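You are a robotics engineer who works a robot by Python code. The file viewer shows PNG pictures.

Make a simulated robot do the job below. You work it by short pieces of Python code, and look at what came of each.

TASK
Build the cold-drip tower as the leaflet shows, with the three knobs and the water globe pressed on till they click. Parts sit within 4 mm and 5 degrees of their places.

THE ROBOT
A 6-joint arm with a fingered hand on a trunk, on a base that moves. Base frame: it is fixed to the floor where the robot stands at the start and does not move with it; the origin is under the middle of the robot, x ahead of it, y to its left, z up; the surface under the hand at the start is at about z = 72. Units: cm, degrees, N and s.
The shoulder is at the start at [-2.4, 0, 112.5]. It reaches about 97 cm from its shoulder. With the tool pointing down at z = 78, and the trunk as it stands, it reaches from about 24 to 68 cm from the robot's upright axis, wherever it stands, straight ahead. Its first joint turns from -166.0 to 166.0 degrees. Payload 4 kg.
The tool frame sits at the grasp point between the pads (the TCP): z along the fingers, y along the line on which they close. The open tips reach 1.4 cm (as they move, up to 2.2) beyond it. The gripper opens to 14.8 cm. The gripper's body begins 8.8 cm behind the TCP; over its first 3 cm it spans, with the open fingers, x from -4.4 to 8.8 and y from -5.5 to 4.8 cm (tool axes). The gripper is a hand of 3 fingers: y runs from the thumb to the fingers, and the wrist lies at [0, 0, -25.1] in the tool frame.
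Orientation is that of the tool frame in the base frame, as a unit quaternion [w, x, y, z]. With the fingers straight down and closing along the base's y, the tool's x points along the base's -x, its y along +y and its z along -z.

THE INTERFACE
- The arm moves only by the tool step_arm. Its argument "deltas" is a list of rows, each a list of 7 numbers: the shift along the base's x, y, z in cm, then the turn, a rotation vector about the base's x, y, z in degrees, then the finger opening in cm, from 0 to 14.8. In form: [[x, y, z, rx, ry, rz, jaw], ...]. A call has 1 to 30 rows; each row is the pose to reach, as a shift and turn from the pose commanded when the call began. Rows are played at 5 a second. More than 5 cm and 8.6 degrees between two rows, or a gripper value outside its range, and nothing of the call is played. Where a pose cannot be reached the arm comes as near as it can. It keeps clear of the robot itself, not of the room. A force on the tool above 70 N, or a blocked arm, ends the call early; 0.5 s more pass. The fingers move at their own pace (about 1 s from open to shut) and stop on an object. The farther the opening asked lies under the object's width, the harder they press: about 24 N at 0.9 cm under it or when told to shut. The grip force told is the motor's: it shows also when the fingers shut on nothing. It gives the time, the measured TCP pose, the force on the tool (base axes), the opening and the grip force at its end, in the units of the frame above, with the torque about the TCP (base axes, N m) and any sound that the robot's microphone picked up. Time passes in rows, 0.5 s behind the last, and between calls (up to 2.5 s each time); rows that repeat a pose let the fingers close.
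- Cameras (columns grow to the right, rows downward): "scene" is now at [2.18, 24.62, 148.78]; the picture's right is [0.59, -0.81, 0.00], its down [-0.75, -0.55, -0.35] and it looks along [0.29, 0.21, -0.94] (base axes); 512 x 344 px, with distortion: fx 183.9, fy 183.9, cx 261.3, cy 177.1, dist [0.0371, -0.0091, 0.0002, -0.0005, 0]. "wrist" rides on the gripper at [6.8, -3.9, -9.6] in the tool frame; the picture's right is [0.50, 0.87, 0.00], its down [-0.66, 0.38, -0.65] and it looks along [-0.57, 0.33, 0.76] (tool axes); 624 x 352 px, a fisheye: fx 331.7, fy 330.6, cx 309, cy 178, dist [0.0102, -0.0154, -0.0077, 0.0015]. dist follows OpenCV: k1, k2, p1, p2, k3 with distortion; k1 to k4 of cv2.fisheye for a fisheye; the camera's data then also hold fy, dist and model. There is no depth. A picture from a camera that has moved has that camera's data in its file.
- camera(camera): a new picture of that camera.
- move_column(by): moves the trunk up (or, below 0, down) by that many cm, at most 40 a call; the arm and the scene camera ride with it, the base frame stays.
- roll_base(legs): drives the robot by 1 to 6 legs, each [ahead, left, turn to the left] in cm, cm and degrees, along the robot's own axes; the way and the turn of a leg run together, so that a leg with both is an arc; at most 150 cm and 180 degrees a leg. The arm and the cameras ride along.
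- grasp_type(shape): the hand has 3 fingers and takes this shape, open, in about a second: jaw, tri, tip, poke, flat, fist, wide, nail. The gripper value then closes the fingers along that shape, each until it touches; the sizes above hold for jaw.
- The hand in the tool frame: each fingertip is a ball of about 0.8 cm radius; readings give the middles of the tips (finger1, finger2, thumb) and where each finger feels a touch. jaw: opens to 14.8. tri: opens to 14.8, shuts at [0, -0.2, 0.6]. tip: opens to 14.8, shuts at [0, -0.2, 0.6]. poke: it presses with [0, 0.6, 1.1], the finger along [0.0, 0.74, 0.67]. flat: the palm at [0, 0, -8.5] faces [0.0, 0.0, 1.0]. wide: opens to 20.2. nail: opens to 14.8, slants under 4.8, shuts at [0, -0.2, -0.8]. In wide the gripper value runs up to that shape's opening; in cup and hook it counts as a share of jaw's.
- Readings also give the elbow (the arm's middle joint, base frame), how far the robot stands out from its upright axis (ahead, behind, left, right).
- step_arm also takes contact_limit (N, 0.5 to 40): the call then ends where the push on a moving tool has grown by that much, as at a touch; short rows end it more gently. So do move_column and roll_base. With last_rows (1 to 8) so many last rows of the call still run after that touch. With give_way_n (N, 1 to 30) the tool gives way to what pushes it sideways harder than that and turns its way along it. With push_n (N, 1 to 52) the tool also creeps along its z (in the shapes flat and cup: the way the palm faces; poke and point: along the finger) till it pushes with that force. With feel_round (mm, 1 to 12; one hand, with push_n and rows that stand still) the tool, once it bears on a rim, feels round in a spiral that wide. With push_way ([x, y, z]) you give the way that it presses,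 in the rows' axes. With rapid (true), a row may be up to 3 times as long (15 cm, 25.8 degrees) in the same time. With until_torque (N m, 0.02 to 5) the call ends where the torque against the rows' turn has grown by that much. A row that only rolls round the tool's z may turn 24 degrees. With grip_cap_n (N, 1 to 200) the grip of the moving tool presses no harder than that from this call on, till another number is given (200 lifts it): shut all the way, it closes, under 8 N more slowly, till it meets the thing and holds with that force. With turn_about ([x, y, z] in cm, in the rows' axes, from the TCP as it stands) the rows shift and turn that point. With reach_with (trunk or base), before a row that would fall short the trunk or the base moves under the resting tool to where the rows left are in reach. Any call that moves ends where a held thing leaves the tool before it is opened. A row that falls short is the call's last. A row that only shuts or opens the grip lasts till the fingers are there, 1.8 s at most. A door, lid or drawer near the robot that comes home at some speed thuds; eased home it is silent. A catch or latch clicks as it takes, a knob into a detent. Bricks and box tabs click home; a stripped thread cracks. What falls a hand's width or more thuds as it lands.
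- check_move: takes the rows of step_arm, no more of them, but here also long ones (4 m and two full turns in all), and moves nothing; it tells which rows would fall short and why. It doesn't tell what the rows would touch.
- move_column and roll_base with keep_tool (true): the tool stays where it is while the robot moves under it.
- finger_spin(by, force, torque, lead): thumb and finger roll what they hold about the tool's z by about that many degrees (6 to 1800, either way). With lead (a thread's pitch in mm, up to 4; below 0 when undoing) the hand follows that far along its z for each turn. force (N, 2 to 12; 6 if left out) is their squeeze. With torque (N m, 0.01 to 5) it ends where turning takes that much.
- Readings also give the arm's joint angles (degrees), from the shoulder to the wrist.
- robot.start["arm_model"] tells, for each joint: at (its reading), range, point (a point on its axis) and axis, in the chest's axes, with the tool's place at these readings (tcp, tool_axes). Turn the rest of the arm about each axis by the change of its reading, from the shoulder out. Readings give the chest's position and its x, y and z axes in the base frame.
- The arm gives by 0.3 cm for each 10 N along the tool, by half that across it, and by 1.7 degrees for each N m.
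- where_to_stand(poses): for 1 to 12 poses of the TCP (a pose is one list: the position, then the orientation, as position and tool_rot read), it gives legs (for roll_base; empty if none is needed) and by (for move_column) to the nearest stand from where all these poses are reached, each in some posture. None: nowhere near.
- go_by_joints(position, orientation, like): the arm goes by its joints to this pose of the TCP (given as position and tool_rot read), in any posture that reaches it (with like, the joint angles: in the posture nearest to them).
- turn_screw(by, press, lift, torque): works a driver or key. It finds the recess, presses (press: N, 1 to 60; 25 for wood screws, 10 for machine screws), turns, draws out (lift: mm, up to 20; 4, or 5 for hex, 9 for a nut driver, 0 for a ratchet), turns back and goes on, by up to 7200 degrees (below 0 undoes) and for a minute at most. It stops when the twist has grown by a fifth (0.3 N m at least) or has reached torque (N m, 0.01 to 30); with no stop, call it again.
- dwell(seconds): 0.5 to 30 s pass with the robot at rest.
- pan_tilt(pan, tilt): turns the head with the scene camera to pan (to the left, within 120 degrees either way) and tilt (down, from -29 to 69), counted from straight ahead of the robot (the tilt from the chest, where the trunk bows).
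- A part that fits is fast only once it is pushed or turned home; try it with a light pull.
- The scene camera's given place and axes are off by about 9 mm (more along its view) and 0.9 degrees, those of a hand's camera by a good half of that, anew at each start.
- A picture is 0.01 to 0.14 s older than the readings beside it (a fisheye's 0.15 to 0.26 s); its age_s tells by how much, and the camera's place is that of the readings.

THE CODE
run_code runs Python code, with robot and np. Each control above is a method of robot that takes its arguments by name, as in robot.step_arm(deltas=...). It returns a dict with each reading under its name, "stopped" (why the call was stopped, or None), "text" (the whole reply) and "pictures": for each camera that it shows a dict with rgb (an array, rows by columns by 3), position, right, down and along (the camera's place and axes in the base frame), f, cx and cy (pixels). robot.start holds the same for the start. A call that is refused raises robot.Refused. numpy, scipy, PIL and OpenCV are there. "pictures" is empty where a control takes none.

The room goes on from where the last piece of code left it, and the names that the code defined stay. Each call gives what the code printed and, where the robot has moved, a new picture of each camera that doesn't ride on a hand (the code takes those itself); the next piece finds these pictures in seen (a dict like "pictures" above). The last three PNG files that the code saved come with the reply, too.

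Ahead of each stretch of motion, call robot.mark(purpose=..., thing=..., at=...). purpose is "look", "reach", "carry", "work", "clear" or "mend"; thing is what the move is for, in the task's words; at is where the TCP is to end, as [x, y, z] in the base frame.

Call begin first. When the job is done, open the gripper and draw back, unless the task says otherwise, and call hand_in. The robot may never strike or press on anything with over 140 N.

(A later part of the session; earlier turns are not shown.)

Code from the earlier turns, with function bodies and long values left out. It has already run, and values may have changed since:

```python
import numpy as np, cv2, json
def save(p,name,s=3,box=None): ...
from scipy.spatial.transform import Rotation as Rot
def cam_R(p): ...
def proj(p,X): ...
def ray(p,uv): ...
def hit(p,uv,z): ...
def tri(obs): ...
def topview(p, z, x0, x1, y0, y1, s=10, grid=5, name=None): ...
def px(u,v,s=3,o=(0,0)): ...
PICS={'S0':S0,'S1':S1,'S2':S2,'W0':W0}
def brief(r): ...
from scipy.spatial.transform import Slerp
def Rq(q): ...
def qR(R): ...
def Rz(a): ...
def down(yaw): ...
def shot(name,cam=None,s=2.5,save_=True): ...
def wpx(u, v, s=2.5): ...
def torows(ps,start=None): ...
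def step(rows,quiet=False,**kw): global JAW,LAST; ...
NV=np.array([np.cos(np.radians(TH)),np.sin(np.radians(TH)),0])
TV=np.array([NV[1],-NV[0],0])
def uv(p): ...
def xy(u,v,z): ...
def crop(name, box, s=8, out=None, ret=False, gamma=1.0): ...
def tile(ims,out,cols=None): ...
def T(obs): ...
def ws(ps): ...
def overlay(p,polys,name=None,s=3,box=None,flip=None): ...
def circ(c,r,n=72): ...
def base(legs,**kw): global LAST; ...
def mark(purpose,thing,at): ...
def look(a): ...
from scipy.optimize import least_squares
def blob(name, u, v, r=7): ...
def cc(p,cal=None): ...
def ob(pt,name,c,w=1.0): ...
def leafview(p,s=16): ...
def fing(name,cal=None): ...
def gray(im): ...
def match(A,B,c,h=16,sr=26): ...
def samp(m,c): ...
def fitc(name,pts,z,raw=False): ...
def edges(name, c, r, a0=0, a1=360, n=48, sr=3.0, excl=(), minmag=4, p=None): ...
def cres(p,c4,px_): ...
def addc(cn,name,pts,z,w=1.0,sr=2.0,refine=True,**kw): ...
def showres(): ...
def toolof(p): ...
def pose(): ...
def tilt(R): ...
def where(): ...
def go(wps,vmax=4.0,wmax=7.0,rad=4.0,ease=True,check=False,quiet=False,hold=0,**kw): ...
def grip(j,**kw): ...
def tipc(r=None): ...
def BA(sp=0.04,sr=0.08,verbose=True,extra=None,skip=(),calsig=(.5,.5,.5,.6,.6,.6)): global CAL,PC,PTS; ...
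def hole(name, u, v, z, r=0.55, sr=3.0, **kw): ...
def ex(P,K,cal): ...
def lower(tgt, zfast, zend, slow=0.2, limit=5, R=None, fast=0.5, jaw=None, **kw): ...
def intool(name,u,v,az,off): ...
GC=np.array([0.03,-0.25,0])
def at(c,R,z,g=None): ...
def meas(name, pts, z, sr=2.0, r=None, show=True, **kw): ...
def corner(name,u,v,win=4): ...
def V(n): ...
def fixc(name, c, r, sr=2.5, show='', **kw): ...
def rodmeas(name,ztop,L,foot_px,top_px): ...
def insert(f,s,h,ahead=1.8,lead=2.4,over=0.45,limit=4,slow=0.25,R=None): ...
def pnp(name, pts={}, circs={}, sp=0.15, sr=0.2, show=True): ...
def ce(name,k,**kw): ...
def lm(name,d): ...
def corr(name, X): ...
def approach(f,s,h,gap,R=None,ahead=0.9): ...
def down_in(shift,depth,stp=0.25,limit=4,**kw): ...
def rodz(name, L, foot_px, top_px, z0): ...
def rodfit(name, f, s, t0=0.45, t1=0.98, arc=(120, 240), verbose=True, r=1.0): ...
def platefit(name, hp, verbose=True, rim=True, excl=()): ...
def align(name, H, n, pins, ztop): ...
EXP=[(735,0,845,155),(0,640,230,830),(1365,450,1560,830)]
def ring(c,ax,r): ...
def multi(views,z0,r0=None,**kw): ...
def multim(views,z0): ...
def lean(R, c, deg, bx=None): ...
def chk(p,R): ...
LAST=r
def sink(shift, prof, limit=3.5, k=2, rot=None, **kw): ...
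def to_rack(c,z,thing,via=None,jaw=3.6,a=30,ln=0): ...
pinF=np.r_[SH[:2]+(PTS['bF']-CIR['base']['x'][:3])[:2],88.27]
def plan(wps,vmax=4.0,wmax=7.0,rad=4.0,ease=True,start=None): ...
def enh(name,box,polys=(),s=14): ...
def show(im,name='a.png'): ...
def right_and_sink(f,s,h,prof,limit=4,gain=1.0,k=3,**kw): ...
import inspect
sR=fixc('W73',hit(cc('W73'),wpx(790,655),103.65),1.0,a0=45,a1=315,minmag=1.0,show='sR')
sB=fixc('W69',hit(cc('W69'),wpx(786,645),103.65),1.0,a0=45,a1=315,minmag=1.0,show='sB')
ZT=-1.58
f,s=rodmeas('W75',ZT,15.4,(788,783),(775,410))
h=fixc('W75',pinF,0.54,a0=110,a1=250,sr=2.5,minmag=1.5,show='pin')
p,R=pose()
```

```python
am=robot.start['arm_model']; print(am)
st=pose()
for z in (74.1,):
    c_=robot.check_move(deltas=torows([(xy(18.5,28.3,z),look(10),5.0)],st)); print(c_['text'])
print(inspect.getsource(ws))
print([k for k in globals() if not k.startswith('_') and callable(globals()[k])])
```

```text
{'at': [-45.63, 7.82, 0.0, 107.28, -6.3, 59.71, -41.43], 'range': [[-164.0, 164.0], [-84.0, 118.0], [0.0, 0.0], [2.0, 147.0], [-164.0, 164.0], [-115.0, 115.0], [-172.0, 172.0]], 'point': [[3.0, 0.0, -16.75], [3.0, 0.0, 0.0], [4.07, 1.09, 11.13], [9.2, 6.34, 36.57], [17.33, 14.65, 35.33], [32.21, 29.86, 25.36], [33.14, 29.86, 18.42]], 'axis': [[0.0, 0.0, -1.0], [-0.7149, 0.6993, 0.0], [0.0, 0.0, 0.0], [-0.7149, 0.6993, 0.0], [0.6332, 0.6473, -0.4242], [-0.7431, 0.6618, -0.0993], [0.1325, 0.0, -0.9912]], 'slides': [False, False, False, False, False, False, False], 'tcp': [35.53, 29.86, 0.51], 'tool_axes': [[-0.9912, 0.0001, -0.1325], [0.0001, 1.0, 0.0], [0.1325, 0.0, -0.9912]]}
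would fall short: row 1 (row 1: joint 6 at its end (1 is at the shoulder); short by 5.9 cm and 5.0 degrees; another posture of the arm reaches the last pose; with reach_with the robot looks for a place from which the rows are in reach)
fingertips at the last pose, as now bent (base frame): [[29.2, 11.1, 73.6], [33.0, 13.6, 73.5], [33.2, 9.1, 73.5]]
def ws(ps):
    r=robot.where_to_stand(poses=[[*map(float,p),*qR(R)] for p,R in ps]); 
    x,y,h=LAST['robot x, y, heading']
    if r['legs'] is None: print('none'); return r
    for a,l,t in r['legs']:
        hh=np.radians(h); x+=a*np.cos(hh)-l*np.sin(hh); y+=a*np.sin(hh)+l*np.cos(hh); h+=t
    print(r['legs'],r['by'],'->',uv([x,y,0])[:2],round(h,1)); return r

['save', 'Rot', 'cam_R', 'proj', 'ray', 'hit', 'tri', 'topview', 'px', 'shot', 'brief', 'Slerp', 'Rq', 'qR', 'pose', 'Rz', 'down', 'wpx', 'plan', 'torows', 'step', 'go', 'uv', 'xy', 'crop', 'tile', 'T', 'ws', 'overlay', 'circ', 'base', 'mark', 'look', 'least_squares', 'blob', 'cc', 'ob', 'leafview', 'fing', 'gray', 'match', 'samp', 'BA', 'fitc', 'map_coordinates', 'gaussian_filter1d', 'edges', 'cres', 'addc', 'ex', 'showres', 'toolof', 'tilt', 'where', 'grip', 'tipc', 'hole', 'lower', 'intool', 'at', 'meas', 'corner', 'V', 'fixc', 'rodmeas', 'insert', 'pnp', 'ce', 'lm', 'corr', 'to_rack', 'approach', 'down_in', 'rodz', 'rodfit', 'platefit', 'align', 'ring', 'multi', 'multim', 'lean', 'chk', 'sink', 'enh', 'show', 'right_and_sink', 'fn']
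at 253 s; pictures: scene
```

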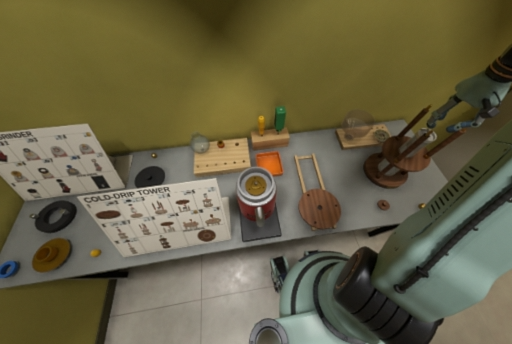

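```python
JI=[0,1,3,4,5,6]
def fk(q):
    P=np.array(am['tcp'],float); R=Rot.from_matrix(np.array(am['tool_axes']).T)
    pts=[]
    for j in JI[::-1]:
        a=np.array(am['axis'][j]); a=a/np.linalg.norm(a); o=np.array(am['point'][j]); r=Rot.from_rotvec(a*np.radians(q[j]-am['at'][j]))
        P=o+r.apply(P-o); R=r*R; pts=[o+r.apply(x-o) for x in pts]+[o]
    return P,R,pts[::-1]
def chest(bx=None,dz=0):
    c=np.array(LAST['chest position'],float); A=Rot.from_matrix(np.array(LAST['chest axes']).T)
    if bx is not None:
        x,y,h=LAST['robot x, y, heading']; r=Rz(bx[2]-h); q=xy(bx[0],bx[1],0)
        c=q+r.apply(c-[x,y,0]); A=r*A
    return c+[0,0,dz],A
def ik(p,R,q0=None,bx=None):
    c,A=chest(bx); pl=A.inv().apply(np.array(p)-c); Rl=A.inv()*R
    q0=np.array(LAST['joint angles'] if q0 is None else q0,float)
    def res(x):
        q=q0.copy(); q[JI]=x; P,Rr,_=fk(q); return np.r_[P-pl,20*(Rr*Rl.inv()).as_rotvec(),1e-4*(x-q0[JI])]
    s=least_squares(res,q0[JI]); q=q0.copy(); q[JI]=s.x; return q,np.linalg.norm(s.fun[:6])
p,R=pose(); print(ik(p,R),LAST['joint angles'])
def trace(wps,bx=None,q=None,n=6):
    for (p0,R0),(p1,R1) in zip(wps[:-1],wps[1:]):
        sl=Slerp([0,1],Rot.concatenate([R0,R1]))
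        for t in np.linspace(0,1,n+1)[1:]:
            q,e=ik(np.array(p0)+(np.array(p1)-p0)*t,sl(t),q,bx)
        print(uv(p1),np.round(q[JI],0),round(e,2))
    return q
W=[(p,R)]+[(xy(18.5,28.3,z),look(10)) for z in (95,88,84,80,77,74.1)]
for bx in [None,(9.35,-2,53.7),(9.35,-5,53.7),(9.35,2.74,34),(4,0,53.7),(0,0,30)]:
    print(bx); trace(W,bx)
```

```text
(array([ 49.8804996 ,  23.62609193,   0.        ,  82.46927931,
         6.54779036,  68.56114598, -81.38842574]), np.float64(1.436259020312668e-08)) [50.0, 23.7, 0.0, 82.6, 6.6, 68.4, -81.5]
None
[18.5 28.3 95. ] [ 19.   2. 144.   5.  28. -93.] 0.0
[18.5 28.3 88. ] [ 19.  15. 145.  11.  13. -98.] 0.0
[18.5 28.3 84. ] [  19.   23.  145.   24.    6. -112.] 0.0
[18.5 28.3 80. ] [  18.   31.  144.  123.    3. -210.] 0.0
[18.5 28.3 77. ] [  18.   37.  142.  159.    6. -246.] 0.0
[18.5 28.3 74.1] [  18.   42.  140.  167.   10. -254.] 0.0
(9.35, -2, 53.7)
[18.5 28.3 95. ] [ 17.   7. 136.   4.  30. -90.] 0.0
[18.5 28.3 88. ] [ 16.  18. 137.   7.  18. -92.] 0.0
[18.5 28.3 84. ] [ 16.  25. 137.  11.  11. -96.] 0.0
[18.5 28.3 80. ] [  16.   32.  136.   22.    5. -107.] 0.0
[18.5 28.3 77. ] [  16.   37.  134.   61.    2. -146.] 0.0
[18.5 28.3 74.1] [  16.   42.  133.  138.    3. -223.] 0.0
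(9.35, -5, 53.7)
[18.5 28.3 95. ] [ 15.  10. 130.   4.  32. -88.] 0.0
[18.5 28.3 88. ] [ 15.  20. 132.   6.  21. -89.] 0.0
[18.5 28.3 84. ] [ 15.  26. 132.   8.  15. -91.] 0.0
[18.5 28.3 80. ] [ 15.  33. 131.  12.   9. -96.] 0.0
[18.5 28.3 77. ] [  15.   38.  129.   19.    6. -103.] 0.0
[18.5 28.3 74.1] [  14.   43.  127.   40.    3. -124.] 0.0
(9.35, 2.74, 34)
[18.5 28.3 95. ] [  0.   2. 143.   0.  28. -89.] 0.0
[18.5 28.3 88. ] [  0.  14. 145.   0.  13. -89.] 0.0
[18.5 28.3 84. ] [  0.  22. 145.   0.   6. -90.] 0.0
[18.5 28.3 80. ] [  0.  30. 143.  -2.  -1. -87.] 0.0
[18.5 28.3 77. ] [  0.  36. 142.  -0.  -6. -89.] 0.0
[18.5 28.3 74.1] [  0.  42. 140.  -0.  -9. -89.] 0.0
(4, 0, 53.7)
[18.5 28.3 95. ] [  27.    7.  136.    7.   31. -102.] 0.0
[18.5 28.3 88. ] [  26.   18.  137.   11.   18. -106.] 0.0
[18.5 28.3 84. ] [  26.   25.  137.   17.   12. -111.] 0.0
[18.5 28.3 80. ] [  25.   32.  136.   33.    6. -127.] 0.0
[18.5 28.3 77. ] [  25.   38.  134.   71.    3. -166.] 0.0
[18.5 28.3 74.1] [  25.   43.  133.  126.    4. -220.] 0.0
(0, 0, 30)
[18.5 28.3 95. ] [  10.    9.  132.    2.   32. -105.] 0.0
[18.5 28.3 88. ] [   9.   19.  133.    4.   20. -106.] 0.0
[18.5 28.3 84. ] [   9.   26.  133.    5.   14. -107.] 0.0
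[18.5 28.3 80. ] [   9.   33.  132.    8.    8. -110.] 0.0
[18.5 28.3 77. ] [   9.   38.  130.   15.    5. -117.] 0.0
[18.5 28.3 74.1] [   9.   43.  129.   44.    2. -146.] 0.0
at 253 s; pictures: none, as the robot has not moved
```

```python
def side(R,c,deg):
    d=np.array(c,float)-np.array(LAST['chest position']); d[2]=0; d/=np.linalg.norm(d); return Rot.from_rotvec(np.radians(deg)*d)*R
PL=xy(18.5,28.3,74.1)
from scipy.optimize import brentq
def inplane(p,R,j5,q0):
    # side tilt at which the forearm roll is j5
    c,A=chest(); pl=A.inv().apply(p-c)
    def res(x):
        q=q0.copy(); q[[0,1,3,5,6]]=x[:5]; q[4]=j5; P,Rr,_=fk(q); Rl=A.inv()*side(R,p,x[5]); return np.r_[P-pl,20*(Rr*Rl.inv()).as_rotvec()]
    s=least_squares(res,np.r_[q0[[0,1,3,5,6]],0]); q=q0.copy(); q[[0,1,3,5,6]]=s.x[:5]; q[4]=j5; return s.x[5],q
q=np.array([19,2,0,144,5,28,-93.])
for z,j5 in [(95,4.8),(91,3),(88,2),(85,0),(82,-3),(80,-5),(78,-8),(76,-11),(74.1,-13)]:
    t,q=inplane(xy(18.5,28.3,z),look(10),j5,q); print(z,round(t,2),np.round(q[JI],1))
tl=lambda z: np.interp(z,[74.1,76,78,80,82,85,88,91,95],[0,0.9,1.7,2.3,2.55,2.5,2.0,1.3,0])
print(LAST['chest position'])
```

```text
95 -0.27 [ 19.2   1.7 143.5   4.8  27.7 -92.6]
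91 -1.35 [ 17.9   8.8 144.8   3.   19.1 -89.8]
88 -1.8 [ 17.3  14.6 145.2   2.   13.  -88.3]
85 -2.18 [ 16.7  20.6 145.    0.    7.1 -85.8]
82 -2.24 [ 16.4  26.7 144.3  -3.    1.8 -82.5]
80 -2.02 [ 16.5  30.7 143.6  -5.   -1.6 -80.6]
78 -1.54 [ 16.7  34.8 142.6  -8.   -4.6 -77.9]
76 -0.81 [ 17.2  38.7 141.4 -11.   -7.5 -75.4]
74.1 -0.07 [ 17.7  42.4 140.  -13.  -10.  -74. ]
[6.36, -7.59, 112.94]
at 253 s; pictures: none, as the robot has not moved
```

```python
tl=lambda z: np.interp(z,[74.1,76,78,80,82,85,88,91,95],[0,-0.8,-1.55,-2.03,-2.24,-2.18,-1.8,-1.3,-0.2])
def plate_path(c,zs,jaw,a=10): return [(np.r_[c[:2],z],side(look(a),c,tl(z)),jaw) for z in zs]
st=pose()
rows=torows([(xy(36,32,108),look(-12),10)]+plate_path(PL,[95,92,89,86,84,82,80,78,76,74.1],14),st)
print(robot.check_move(deltas=rows)['text'])
rows=torows([(xy(36,32,108),look(-12),10)]+plate_path(PL,[95,92,89,86,84,82,80,78,76,74.1,76,78,80,82,84,87,90,95],14)+[(xy(30,33,110),look(-5),10),(xy(55.7,42.4,108),look(-17),10)],st)
print(robot.check_move(deltas=rows)['text'])
good=[]
for n,p_ in PICS.items():
    if n[0]!='W': continue
    q=proj(cc(n),xy(18.5,28.3,75)[None])[0]; d=np.linalg.norm(cc(n)['position']-xy(18.5,28.3,75))
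    if 20<q[0]<604 and 20<q[1]<340 and (xy(18.5,28.3,75)-cc(n)['position'])@cc(n)['along']>0: good.append((n,round(d),np.round(q)))
print(good)
```

```text
every row is in reach
fingertips at the last pose, as now bent (base frame): [[29.2, 11.1, 73.6], [33.0, 13.6, 73.5], [33.2, 9.1, 73.5]]
every row is in reach
fingertips at the last pose, as now bent (base frame): [[67.5, 1.1, 107.5], [72.1, 1.5, 107.4], [70.2, -2.6, 107.4]]
[]
at 253 s; pictures: scene
```

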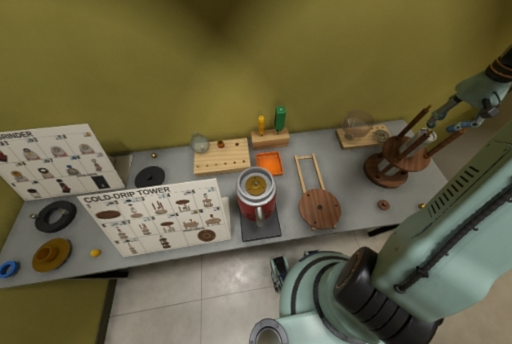

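```python
shot('S30',save_=False)
c0=xy(18.5,28.3,75)
tips=[xy(18.5+11.0*np.cos(np.radians(a)),28.3+11.0*np.sin(np.radians(a)),74.5) for a in (100,220,340)]
holes=[xy(18.5+7.19*np.cos(np.radians(a)),28.3+7.19*np.sin(np.radians(a)),75) for a in (-3,117,237)]
overlay(cc('S30'),[(circ(c0,8.97),(255,0,0))]+[(circ(t,0.8),(0,255,0)) for t in tips]+[(circ(t,0.8),(0,255,255)) for t in holes],'a.png',s=12,box=(860,440,1080,720))
```

```text
at 253 s; pictures: a.png
```

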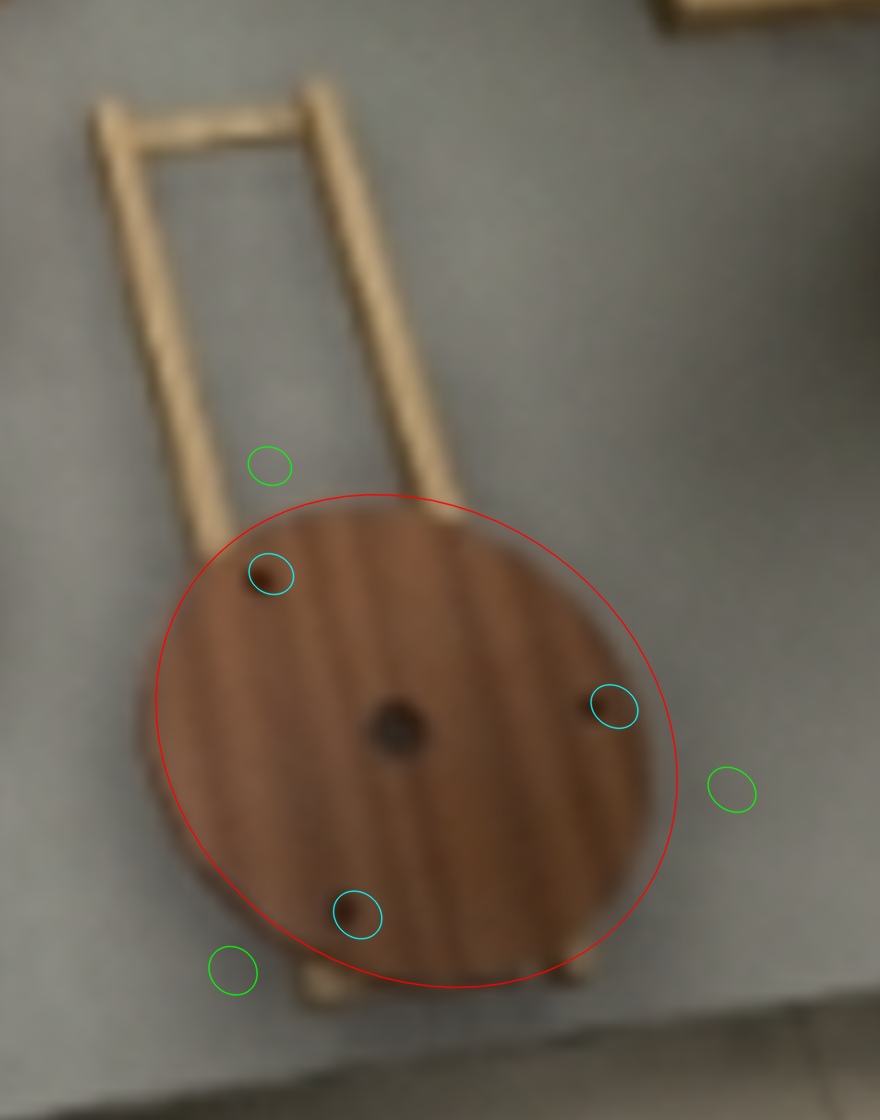

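```python
PL=xy(18.2,28.3,74.1); mark('reach','top plate',PL)
p,R=pose()
wp=[(xy(38,35,109.0),look(-18),6.5),(xy(21,29.2,97),look(8),13.5)]+plate_path(PL,[91,87],14.8)
go(wp,vmax=4.3,rad=3.5,quiet=True)
LAST=robot.grasp_type(shape='wide'); JAW=20.2; brief(LAST); where(); shot('W78')
```

```text
{'t': 256.8, 'stopped': None, 'position': [31.61, 11.42, 87.15], 'tool_rot': [0.007, -0.281, 0.96, -0.016], 'contact_force': [-0.2, 0.0, 0.2], 'moment': [0.01, -0.01, 0.03], 'grip_width': 20.07, 'grasp_force': 0.0}
  | joint angles: [16.9, 16.4, 0.0, 145.4, 1.9, 10.9, -87.7]
  | robot x, y, heading: [9.12, -3.48, 53.7]
tool [18.26 28.2  87.07] tilt [ 1.74 -0.53] reading [18.27 28.21 87.15] [ 1.95 -0.45] tips [[9.48, 5.5, -1.14], [-9.5, 5.55, -1.24], [0.05, -10.85, -1.28]]
at 257 s; pictures: scene, W78.png
```

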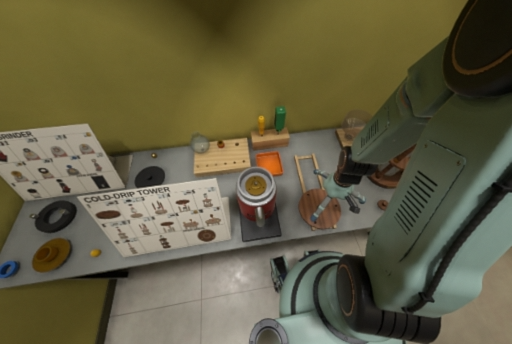

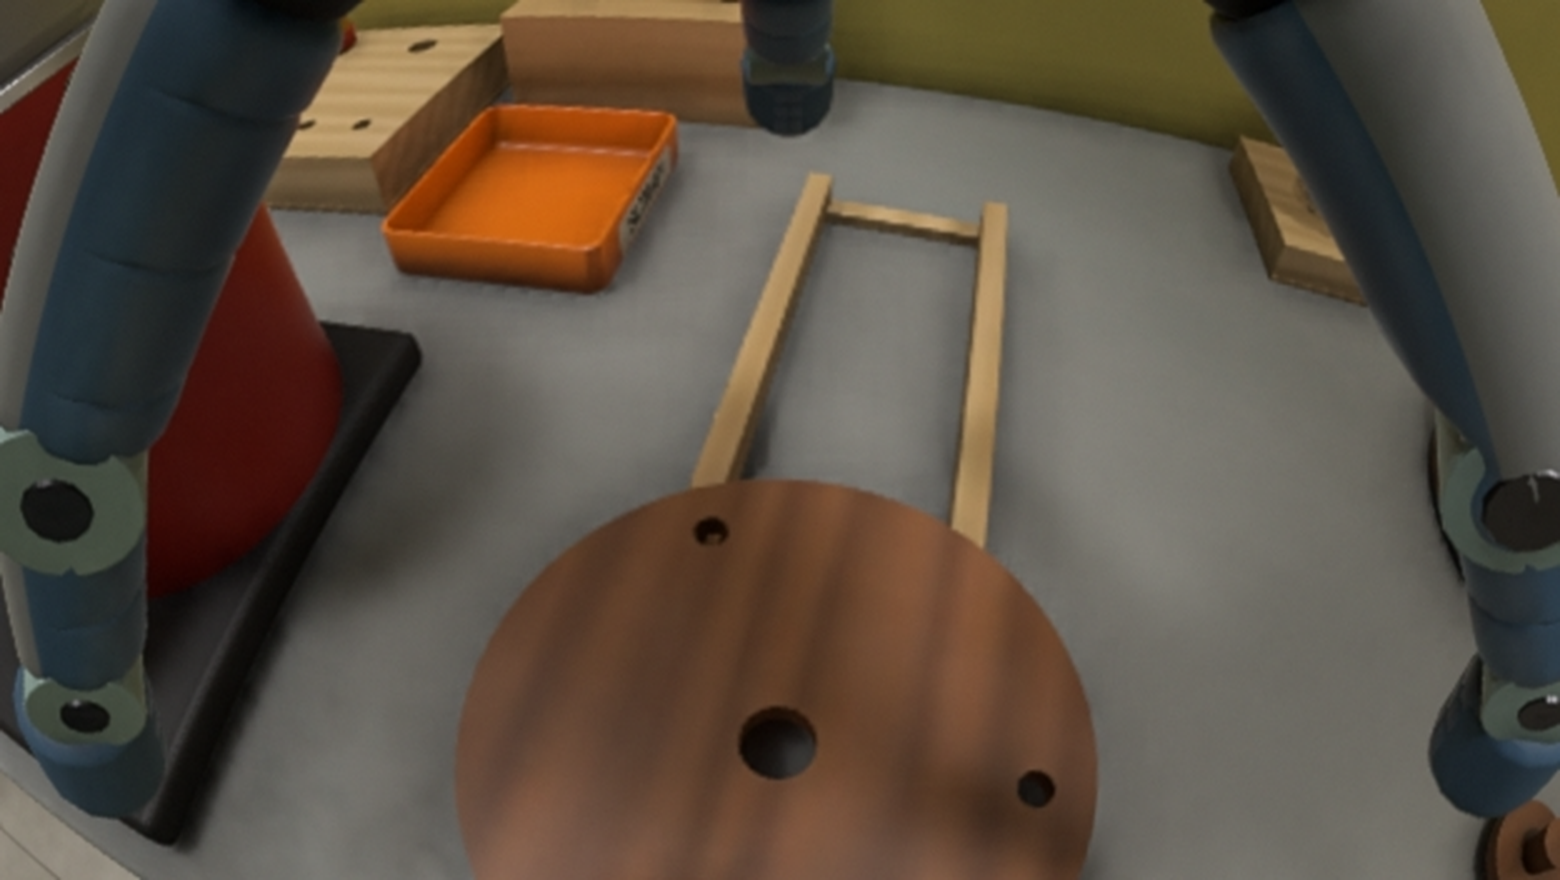

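```python
cP,rP=meas('W78',[(457,760),(790,480),(1098,760),(560,555),(1000,565)],75.0,r=8.974,a0=-110,a1=110)
cH,_=meas('W78',[(740,743),(778,707),(817,743),(778,780)],cP[2])
for q in [(710,531),(1035,789)]:
    X=hit(cc('W78'),wpx(*q),cP[2]); d=uv(X-cP); print(uv(X),np.hypot(d[0],d[1]),np.degrees(np.arctan2(d[1],d[0])))
print([k for k in ('GC',) if k in globals()],GC)
for n in sorted([k for k in PICS if k[0]=='W' and PICS[k]['r'].get('shape')=='wide'],key=lambda s:int(s[1:])): print(n,uv(toolof(n)[0]),PICS[n]['r']['grip_width'],PICS[n]['r']['fingertips'],PICS[n]['r'].get('touch'))
```

```text
circle W78 [18.19 28.47 74.99] r 8.974 n 48 err 0.1 in tool [-0.21  0.53 12.08]
circle W78 [18.21 28.48 74.99] r 1.059 n 48 err 0.07 in tool [-0.22  0.52 12.08]
[14.89 34.87 74.99] 7.2052827841799525 117.34744025278067
[25.36 28.12 74.99] 7.168549365108676 -2.798543707993706
['GC'] [ 0.03 -0.25  0.  ]
Traceback (most recent call last):
  File "code111", line 6, in <module>
    for n in sorted([k for k in PICS if k[0]=='W' and PICS[k]['r'].get('shape')=='wide'],key=lambda s:int(s[1:])): print(n,uv(toolof(n)[0]),PICS[n]['r']['grip_width'],PICS[n]['r']['fingertips'],PICS[n]['r'].get('touch'))
                                                      ~~~~~~~^^^^^
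KeyError: 'r'
at 257 s; pictures: none, as the robot has not moved
```

```python
for n in [k for k in PICS if k[0]=='W' and PICS[k].get('r',{}).get('shape')=='wide']: print(n,uv(toolof(n)[0]),PICS[n]['r']['grip_width'],PICS[n]['r']['fingertips'],PICS[n]['r'].get('touch'))
```

```text
W40 [19.31 48.58 85.88] 17.95 [[8.51, 4.97, -0.48], [-8.52, 4.84, -0.39], [-0.03, -9.84, -0.5]] None
W41 [19.04 48.52 74.07] 20.2 [[9.53, 5.45, -1.17], [-9.58, 5.59, -1.21], [-0.01, -10.87, -1.27]] None
W42 [19.02 48.45 74.17] 17.74 [[8.22, 4.74, -0.25], [-8.22, 4.82, -0.34], [0.06, -9.58, -0.29]] [[7.57, 4.36, -0.9], [-7.74, 4.46, -0.79], [-0.06, -9.01, -0.81]]
W43 [18.94 48.55 80.14] 17.75 [[8.05, 4.72, -0.17], [-8.18, 4.7, -0.25], [0.02, -9.52, -0.29]] [[7.6, 4.4, -0.77], [-7.74, 4.51, -0.68], [0.0, -8.96, -0.9]]
W44 [55.92 42.52 90.71] 17.6 [[8.05, 4.72, -0.17], [-8.28, 4.69, -0.2], [0.02, -9.52, -0.29]] [[7.57, 4.3, -0.88], [-7.79, 4.41, -0.71], [0.04, -9.01, -0.8]]
W45 [55.56 42.25 87.6 ] 17.64 [[8.24, 4.59, -0.2], [-8.28, 4.69, -0.2], [0.02, -9.52, -0.29]] [[7.52, 4.33, -0.82], [-7.67, 4.41, -0.69], [-0.05, -8.99, -0.81]]
W46 [55.62 42.31 96.58] 20.09 [[9.4, 5.41, -1.18], [-9.56, 5.54, -1.24], [0.02, -11.0, -1.44]] None
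W78 [18.26 28.2  87.07] 20.07 [[9.48, 5.5, -1.14], [-9.5, 5.55, -1.24], [0.05, -10.85, -1.28]] None
at 257 s; pictures: none, as the robot has not moved
```

```python
PL=np.r_[cP[:2],74.1]
st=pose(); rows=torows(plate_path(PL,[85.6,83.8,82,80.2,78.4,76.8,75.4,74.5,74.1,74.1],20.2),st)
print(robot.check_move(deltas=rows)['text'][:60])
step(rows); where(); shot('W79')
cP2,_=meas('W79',[(732,453),(797,400),(862,453),(797,510)],75.0)
```

```text
every row is in reach
fingertips at the last pose, as now be
{'t': 259.0, 'stopped': None, 'position': [31.7, 11.67, 74.13], 'tool_rot': [0.0, -0.281, 0.96, -0.002], 'contact_force': [-0.1, 0.4, -0.8], 'moment': [0.02, -0.01, 0.03], 'grip_width': 20.04, 'grasp_force': 0.0}
  | joint angles: [16.9, 42.5, 0.0, 139.8, -11.2, -9.7, -74.8]
  | joints allow a turn about the tool's z of: [250.0, -100.0]
  | robot x, y, heading: [9.12, -3.48, 53.7]
tool [18.26 28.56 74.19] tilt [ 0.28 -0.25] reading [18.19 28.46 74.13] [ 0.18 -0.14] tips [[9.48, 5.5, -1.14], [-9.5, 5.55, -1.24], [-0.01, -10.84, -1.27]]
circle W79 [18.32 28.61 75.  ] r 1.07 n 48 err 0.13 in tool [-0.06 -0.05 -0.81]
at 259 s; pictures: scene, W79.png
```

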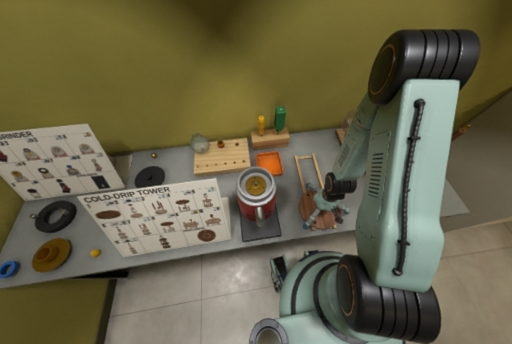

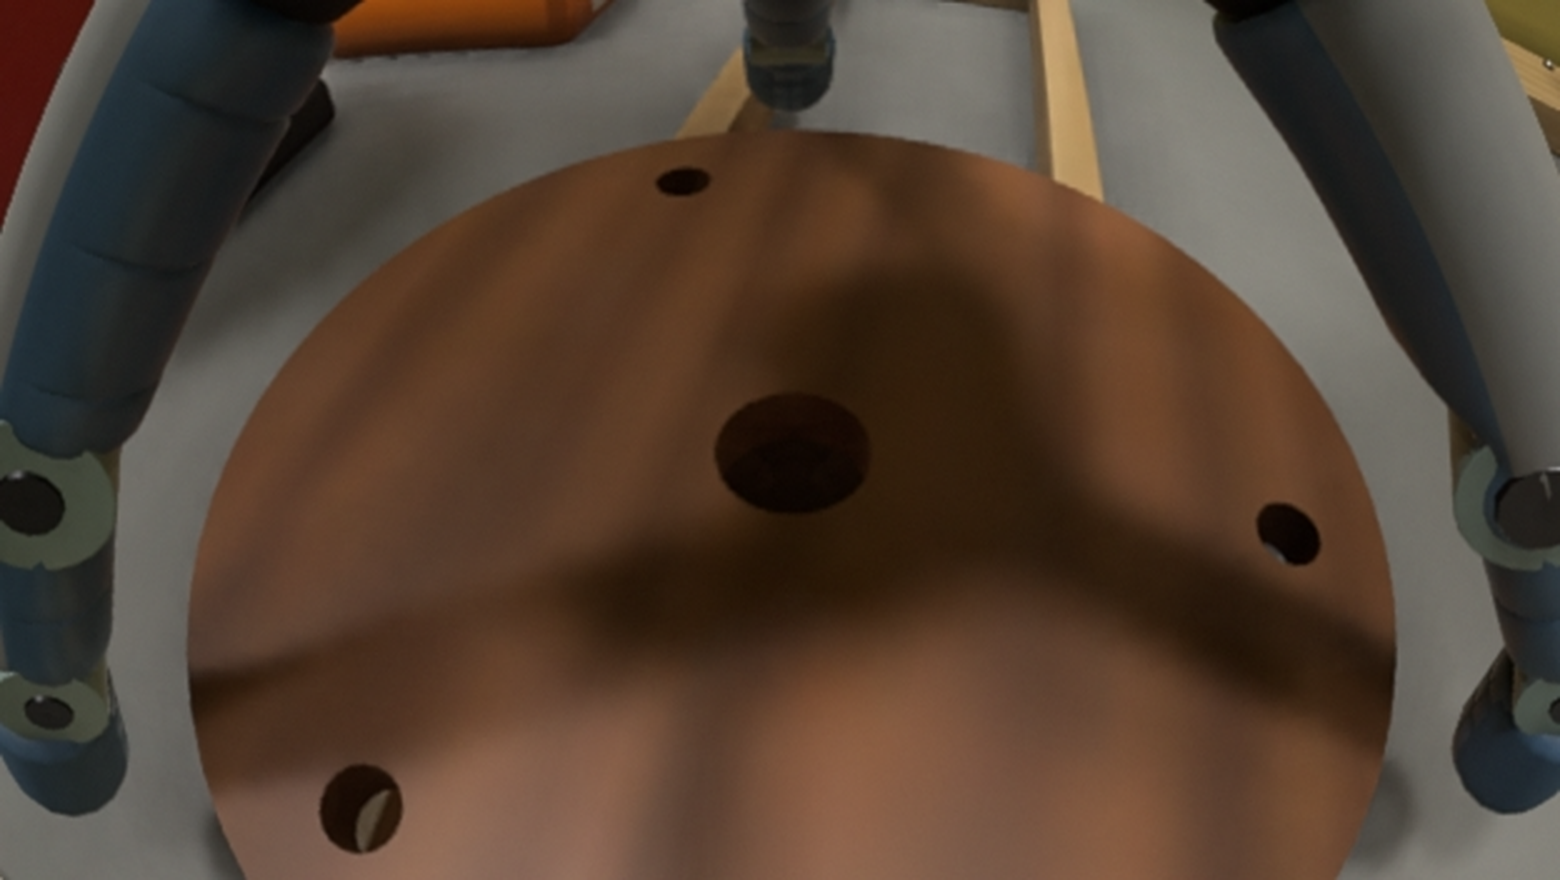

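```python
grip(15.5,grip_cap_n=18); shot('W80')
H,n=platefit('W80',[(684,182),(361,807),(1289,534),(793,453)],excl=EXP)
sF=fixc('W77',hit(cc('W77'),wpx(789,672),103.65),1.0,a0=45,a1=315,minmag=1.0,show='sF')
print([round(np.linalg.norm(a-b),2) for a,b in [(sB,sF),(sF,sR),(sR,sB)]], 7.19*np.sqrt(3))
tg,Rn=align('W80',H,n,[sB,sF,sR],104.7); print(uv(tg),tilt(Rn))
```

```text
{'t': 260.1, 'stopped': None, 'position': [31.79, 11.72, 74.1], 'tool_rot': [0.0, -0.28, 0.96, 0.0], 'contact_force': [-0.8, 0.7, 3.6], 'moment': [-0.1, -0.12, -0.03], 'grip_width': 17.82, 'grasp_force': 18.0}
  | mean force: [0.14, -0.05, 1.9]
  | touch: [[7.71, 4.45, -0.9], [-7.75, 4.42, -0.91], [-0.02, -9.05, -0.92]]
  | joint angles: [17.2, 42.4, 0.0, 139.9, -13.6, -9.7, -72.7]
  | joints allow a turn about the tool's z of: [250.0, -100.0]
  | robot x, y, heading: [9.13, -3.48, 53.7]
plate W80 [18.27 28.71 75.06] normal lean [0.26 0.02] radii [0.54  1.066 8.976] err 0.14 in tool [-0.04 -0.08 -0.82] [[14.99, 35.11, 75.07], [14.38, 22.67, 75.08], [25.46, 28.35, 75.02]]
sF W77 [ 49.5   38.74 103.65] n 48 err 0.26 in tool [ 0.13 -0.07  5.94]
[np.float64(12.59), np.float64(12.25), np.float64(12.29)] 12.453445306420228
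turn -27.05 rest [[-0.1, 0.04], [0.02, 0.11], [0.08, -0.15]]
[ 55.59  42.48 103.88] [ 0.22 -0.18]
at 260 s; pictures: scene, W80.png
```

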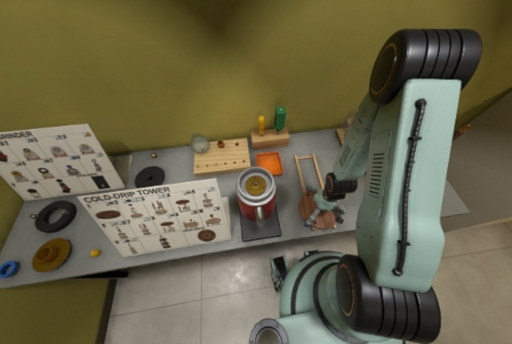

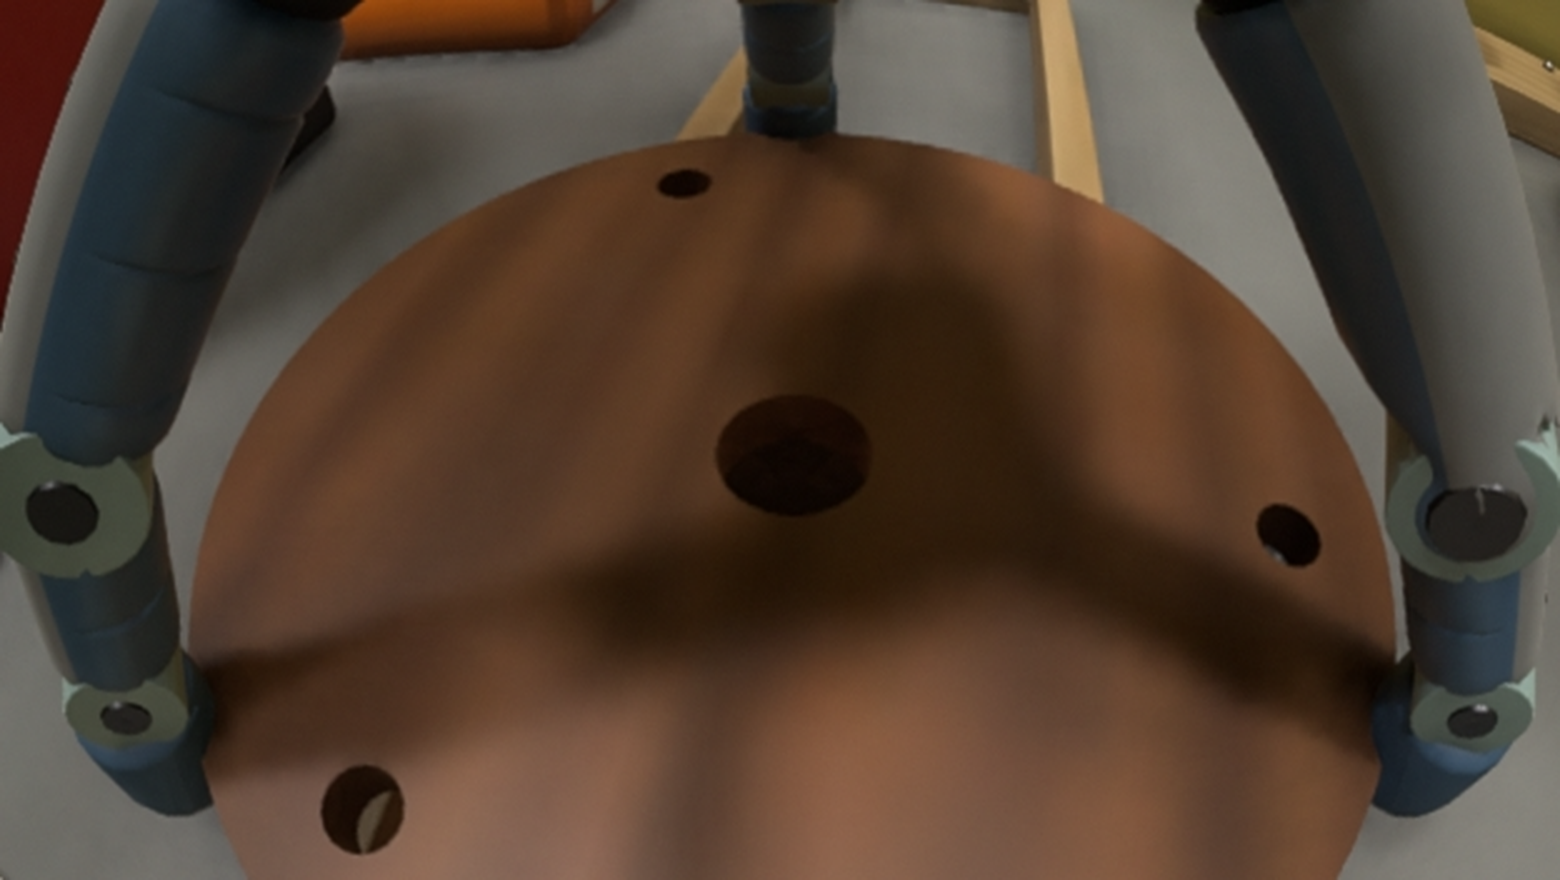

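```python
mark('carry','top plate',tg)
p,R=pose(); st=(p,R)
hov=tg+[0,0,3.3]
ps=plate_path(p,[74.6,75.6,77,78.7,80.5,82.5,84.8,87.5,90.5],15.5)
st2=(ps[-1][0],ps[-1][1])
ps2=plan([(xy(19.5,29.2,97),look(9),15.5),(xy(28,32.5,108.8),look(2),15.5),(hov+[0,0,1.5]-4*TV-1.3*NV,Rn,15.5),(hov,Rn,15.5)],3.8,6.0,3.5,'flow',start=st2)
print(len(ps),len(ps2)); print([uv(x[0]).tolist() for x in ps2])
```

```text
9 16
[[18.47, 28.81, 91.9], [19.04, 29.03, 94.66], [20.28, 29.5, 97.83], [22.26, 30.27, 100.83], [24.3, 31.07, 103.67], [26.36, 31.86, 106.49], [28.86, 32.81, 108.35], [32.02, 33.98, 108.78], [35.39, 35.22, 108.76], [38.76, 36.46, 108.75], [42.13, 37.7, 108.73], [45.5, 38.94, 108.71], [49.01, 40.23, 108.69], [52.45, 41.45, 108.29], [54.46, 42.11, 107.61], [55.59, 42.48, 107.18]]
at 260 s; pictures: none, as the robot has not moved
```

```python
allp=ps+ps2[1:]+[ps2[-1]]
rows=torows(allp,st); print(robot.check_move(deltas=rows)['text'][:80])
step(rows); where(); shot('W81')
```

```text
every row is in reach
fingertips at the last pose, as now bent (base frame): [[6
{'t': 265.5, 'stopped': None, 'position': [69.9, -0.04, 106.95], 'tool_rot': [0.001, -0.05, 0.999, -0.001], 'contact_force': [0.6, -0.1, -1.0], 'moment': [0.0, 0.04, 0.02], 'grip_width': 17.76, 'grasp_force': 18.0}
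  | touch: [[7.67, 4.32, -0.71], [-7.68, 4.44, -0.79], [-0.08, -8.88, -0.81]]
  | joint angles: [50.9, 36.7, 0.0, 64.5, 6.0, 74.0, -94.6]
  | joints allow a turn about the tool's z of: [260.0, -70.0]
  | robot x, y, heading: [9.12, -3.48, 53.7]
tool [ 55.7   42.24 107.15] tilt [0.09 0.04] reading [ 55.7   42.23 106.95] [ 0.16 -0.01] tips [[8.22, 4.57, -0.26], [-8.18, 4.69, -0.3], [-0.07, -9.55, -0.32]]
at 266 s; pictures: scene, W81.png
```

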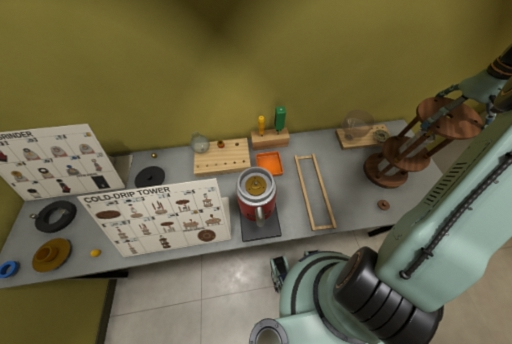

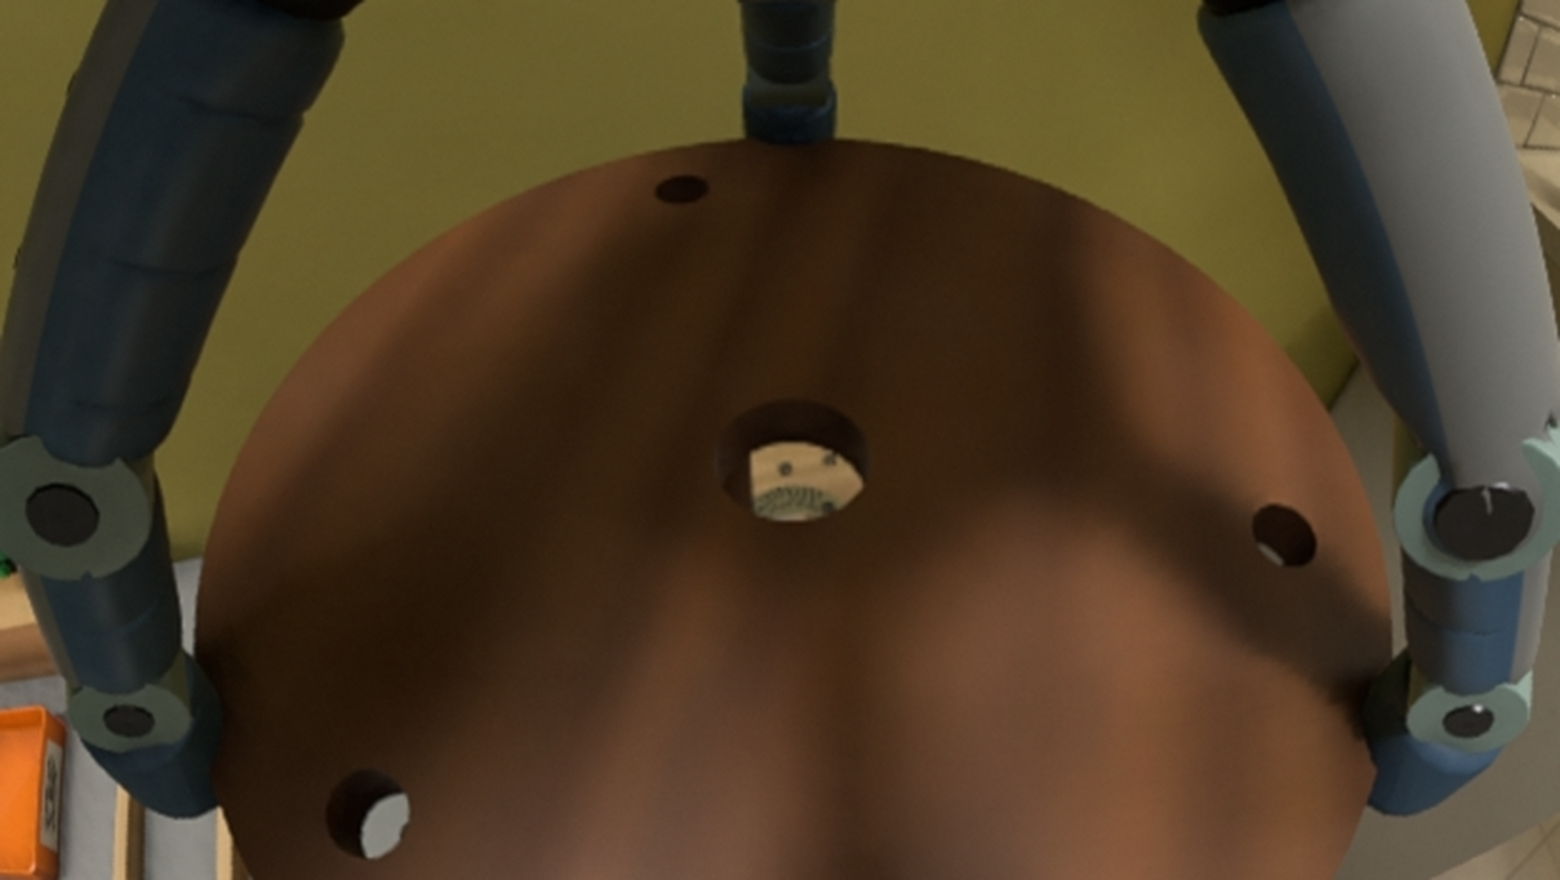

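```python
H,n=platefit('W81',[(682,189),(368,813),(1285,535),(792,460)],excl=EXP)
tg,Rn=align('W81',H,n,[sB,sF,sR],104.7); print(uv(tg),tilt(Rn)); print(uv(sB),uv(sF),uv(sR),uv((sB+sF+sR)/3))
```

```text
plate W81 [ 55.76  42.22 107.85] normal lean [-0.24 -0.01] radii [0.541 1.071 8.978] err 0.24 in tool [-0.03 -0.05 -0.7 ] [[55.67, 49.41, 107.85], [49.57, 38.55, 107.83], [62.02, 38.7, 107.88]]
turn -0.54 rest [[-0.1, 0.04], [0.02, 0.11], [0.08, -0.15]]
[ 55.61  42.46 104.  ] [-0.15  0.04]
[ 55.76  49.67 103.65] [ 49.5   38.74 103.65] [ 61.75  38.94 103.65] [ 55.67  42.45 103.65]
at 266 s; pictures: none, as the robot has not moved
```

```python
r=lower(tg,tg[2]+2.6,tg[2]-0.55,slow=0.2,limit=5,R=Rn,fast=0.2); where(); shot('W82')
```

```text
{'t': 269.7, 'stopped': "stopped in row 18: the force on the tool changed by as much as was asked; the commanded pose now lies on the row's line, as far along as the tool got", 'position': [69.9, 0.29, 103.94], 'tool_rot': [0.001, -0.047, 0.999, -0.001], 'contact_force': [0.4, -0.4, 0.4], 'moment': [0.0, 0.09, -0.01], 'grip_width': 17.81, 'grasp_force': 18.3}
  | touch: [[7.63, 4.3, -0.72], [-7.69, 4.42, -0.72], [0.0, -8.9, -0.83]]
  | joint angles: [50.3, 37.9, 0.0, 67.4, 6.1, 69.9, -93.9]
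  | joints allow a turn about the tool's z of: [260.0, -70.0]
  | robot x, y, heading: [9.12, -3.48, 53.7]
  | stopped in row 18: the force on the tool changed by as much as was asked; the commanded pose now lies on the row's line, as far along as the tool got
tool [ 55.47  42.55 104.04] tilt [ 0.12 -0.08] reading [ 55.5   42.49 103.94] [ 0.16 -0.01] tips [[8.21, 4.6, -0.29], [-8.18, 4.69, -0.3], [-0.07, -9.55, -0.32]]
at 270 s; pictures: scene, W82.png
```

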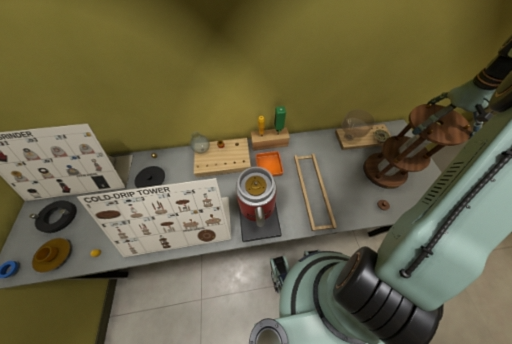

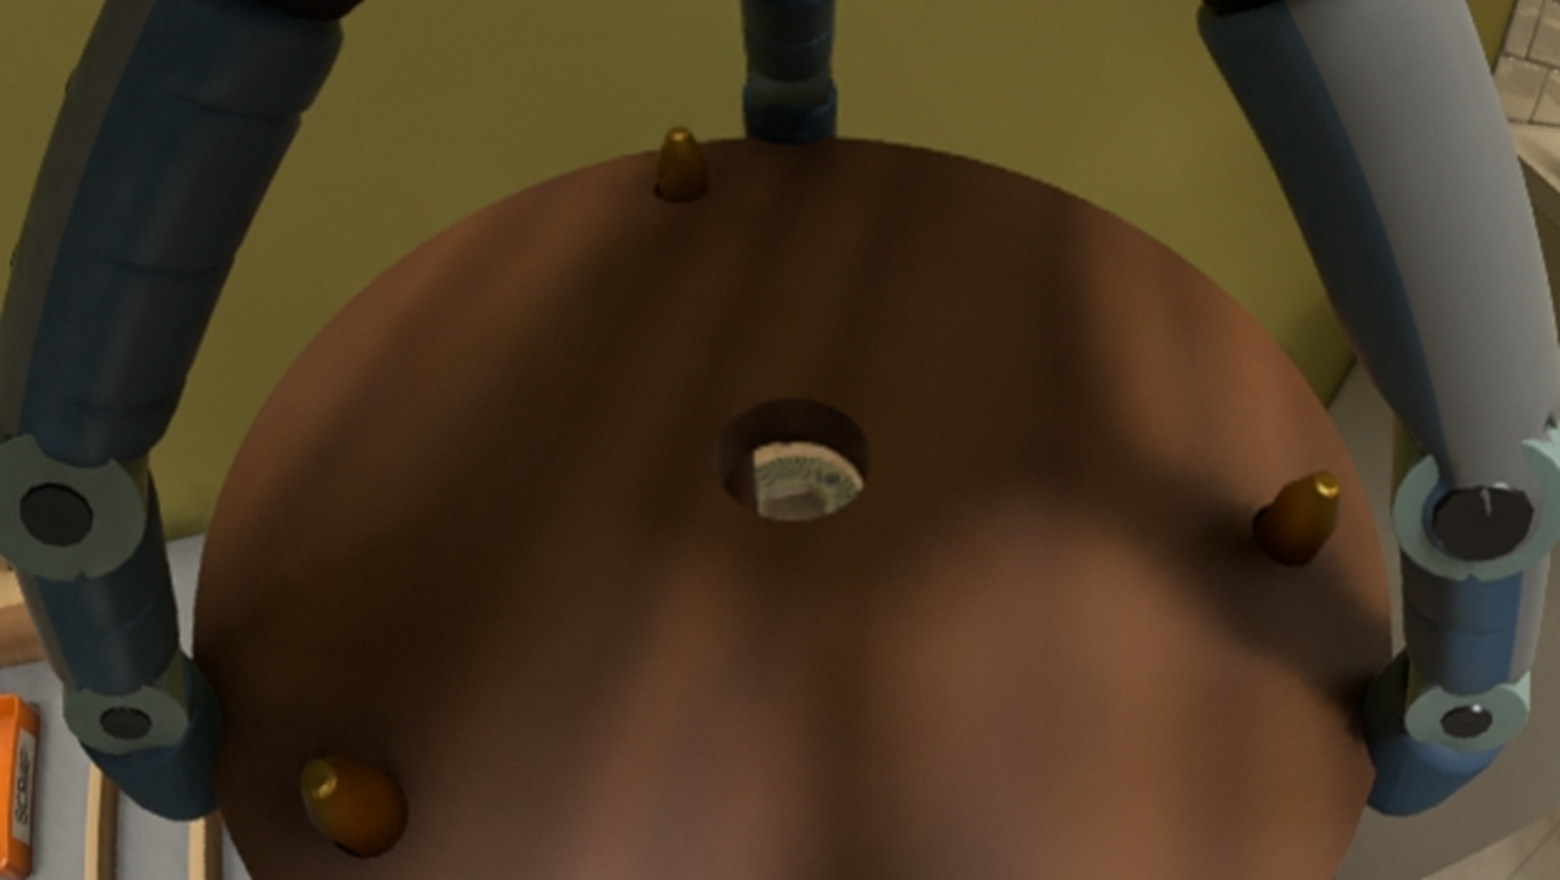

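```python
p,R=pose(); mark('clear','top plate',p+[0,0,7])
grip(20.2,quiet=True)
go([(p+[0,0,7],R,20.2)],vmax=3.0,quiet=True)
LAST=robot.grasp_type(shape='jaw'); JAW=14.8; where(); shot('W83')
```

```text
tool [ 55.5   42.51 110.88] tilt [ 0.15 -0.03] reading [ 55.46  42.37 110.88] [0.25 0.06] tips [[7.11, 4.14, 0.53], [-7.22, 4.14, 0.48], [-0.04, -8.24, 0.62]]
at 273 s; pictures: scene, W83.png
```

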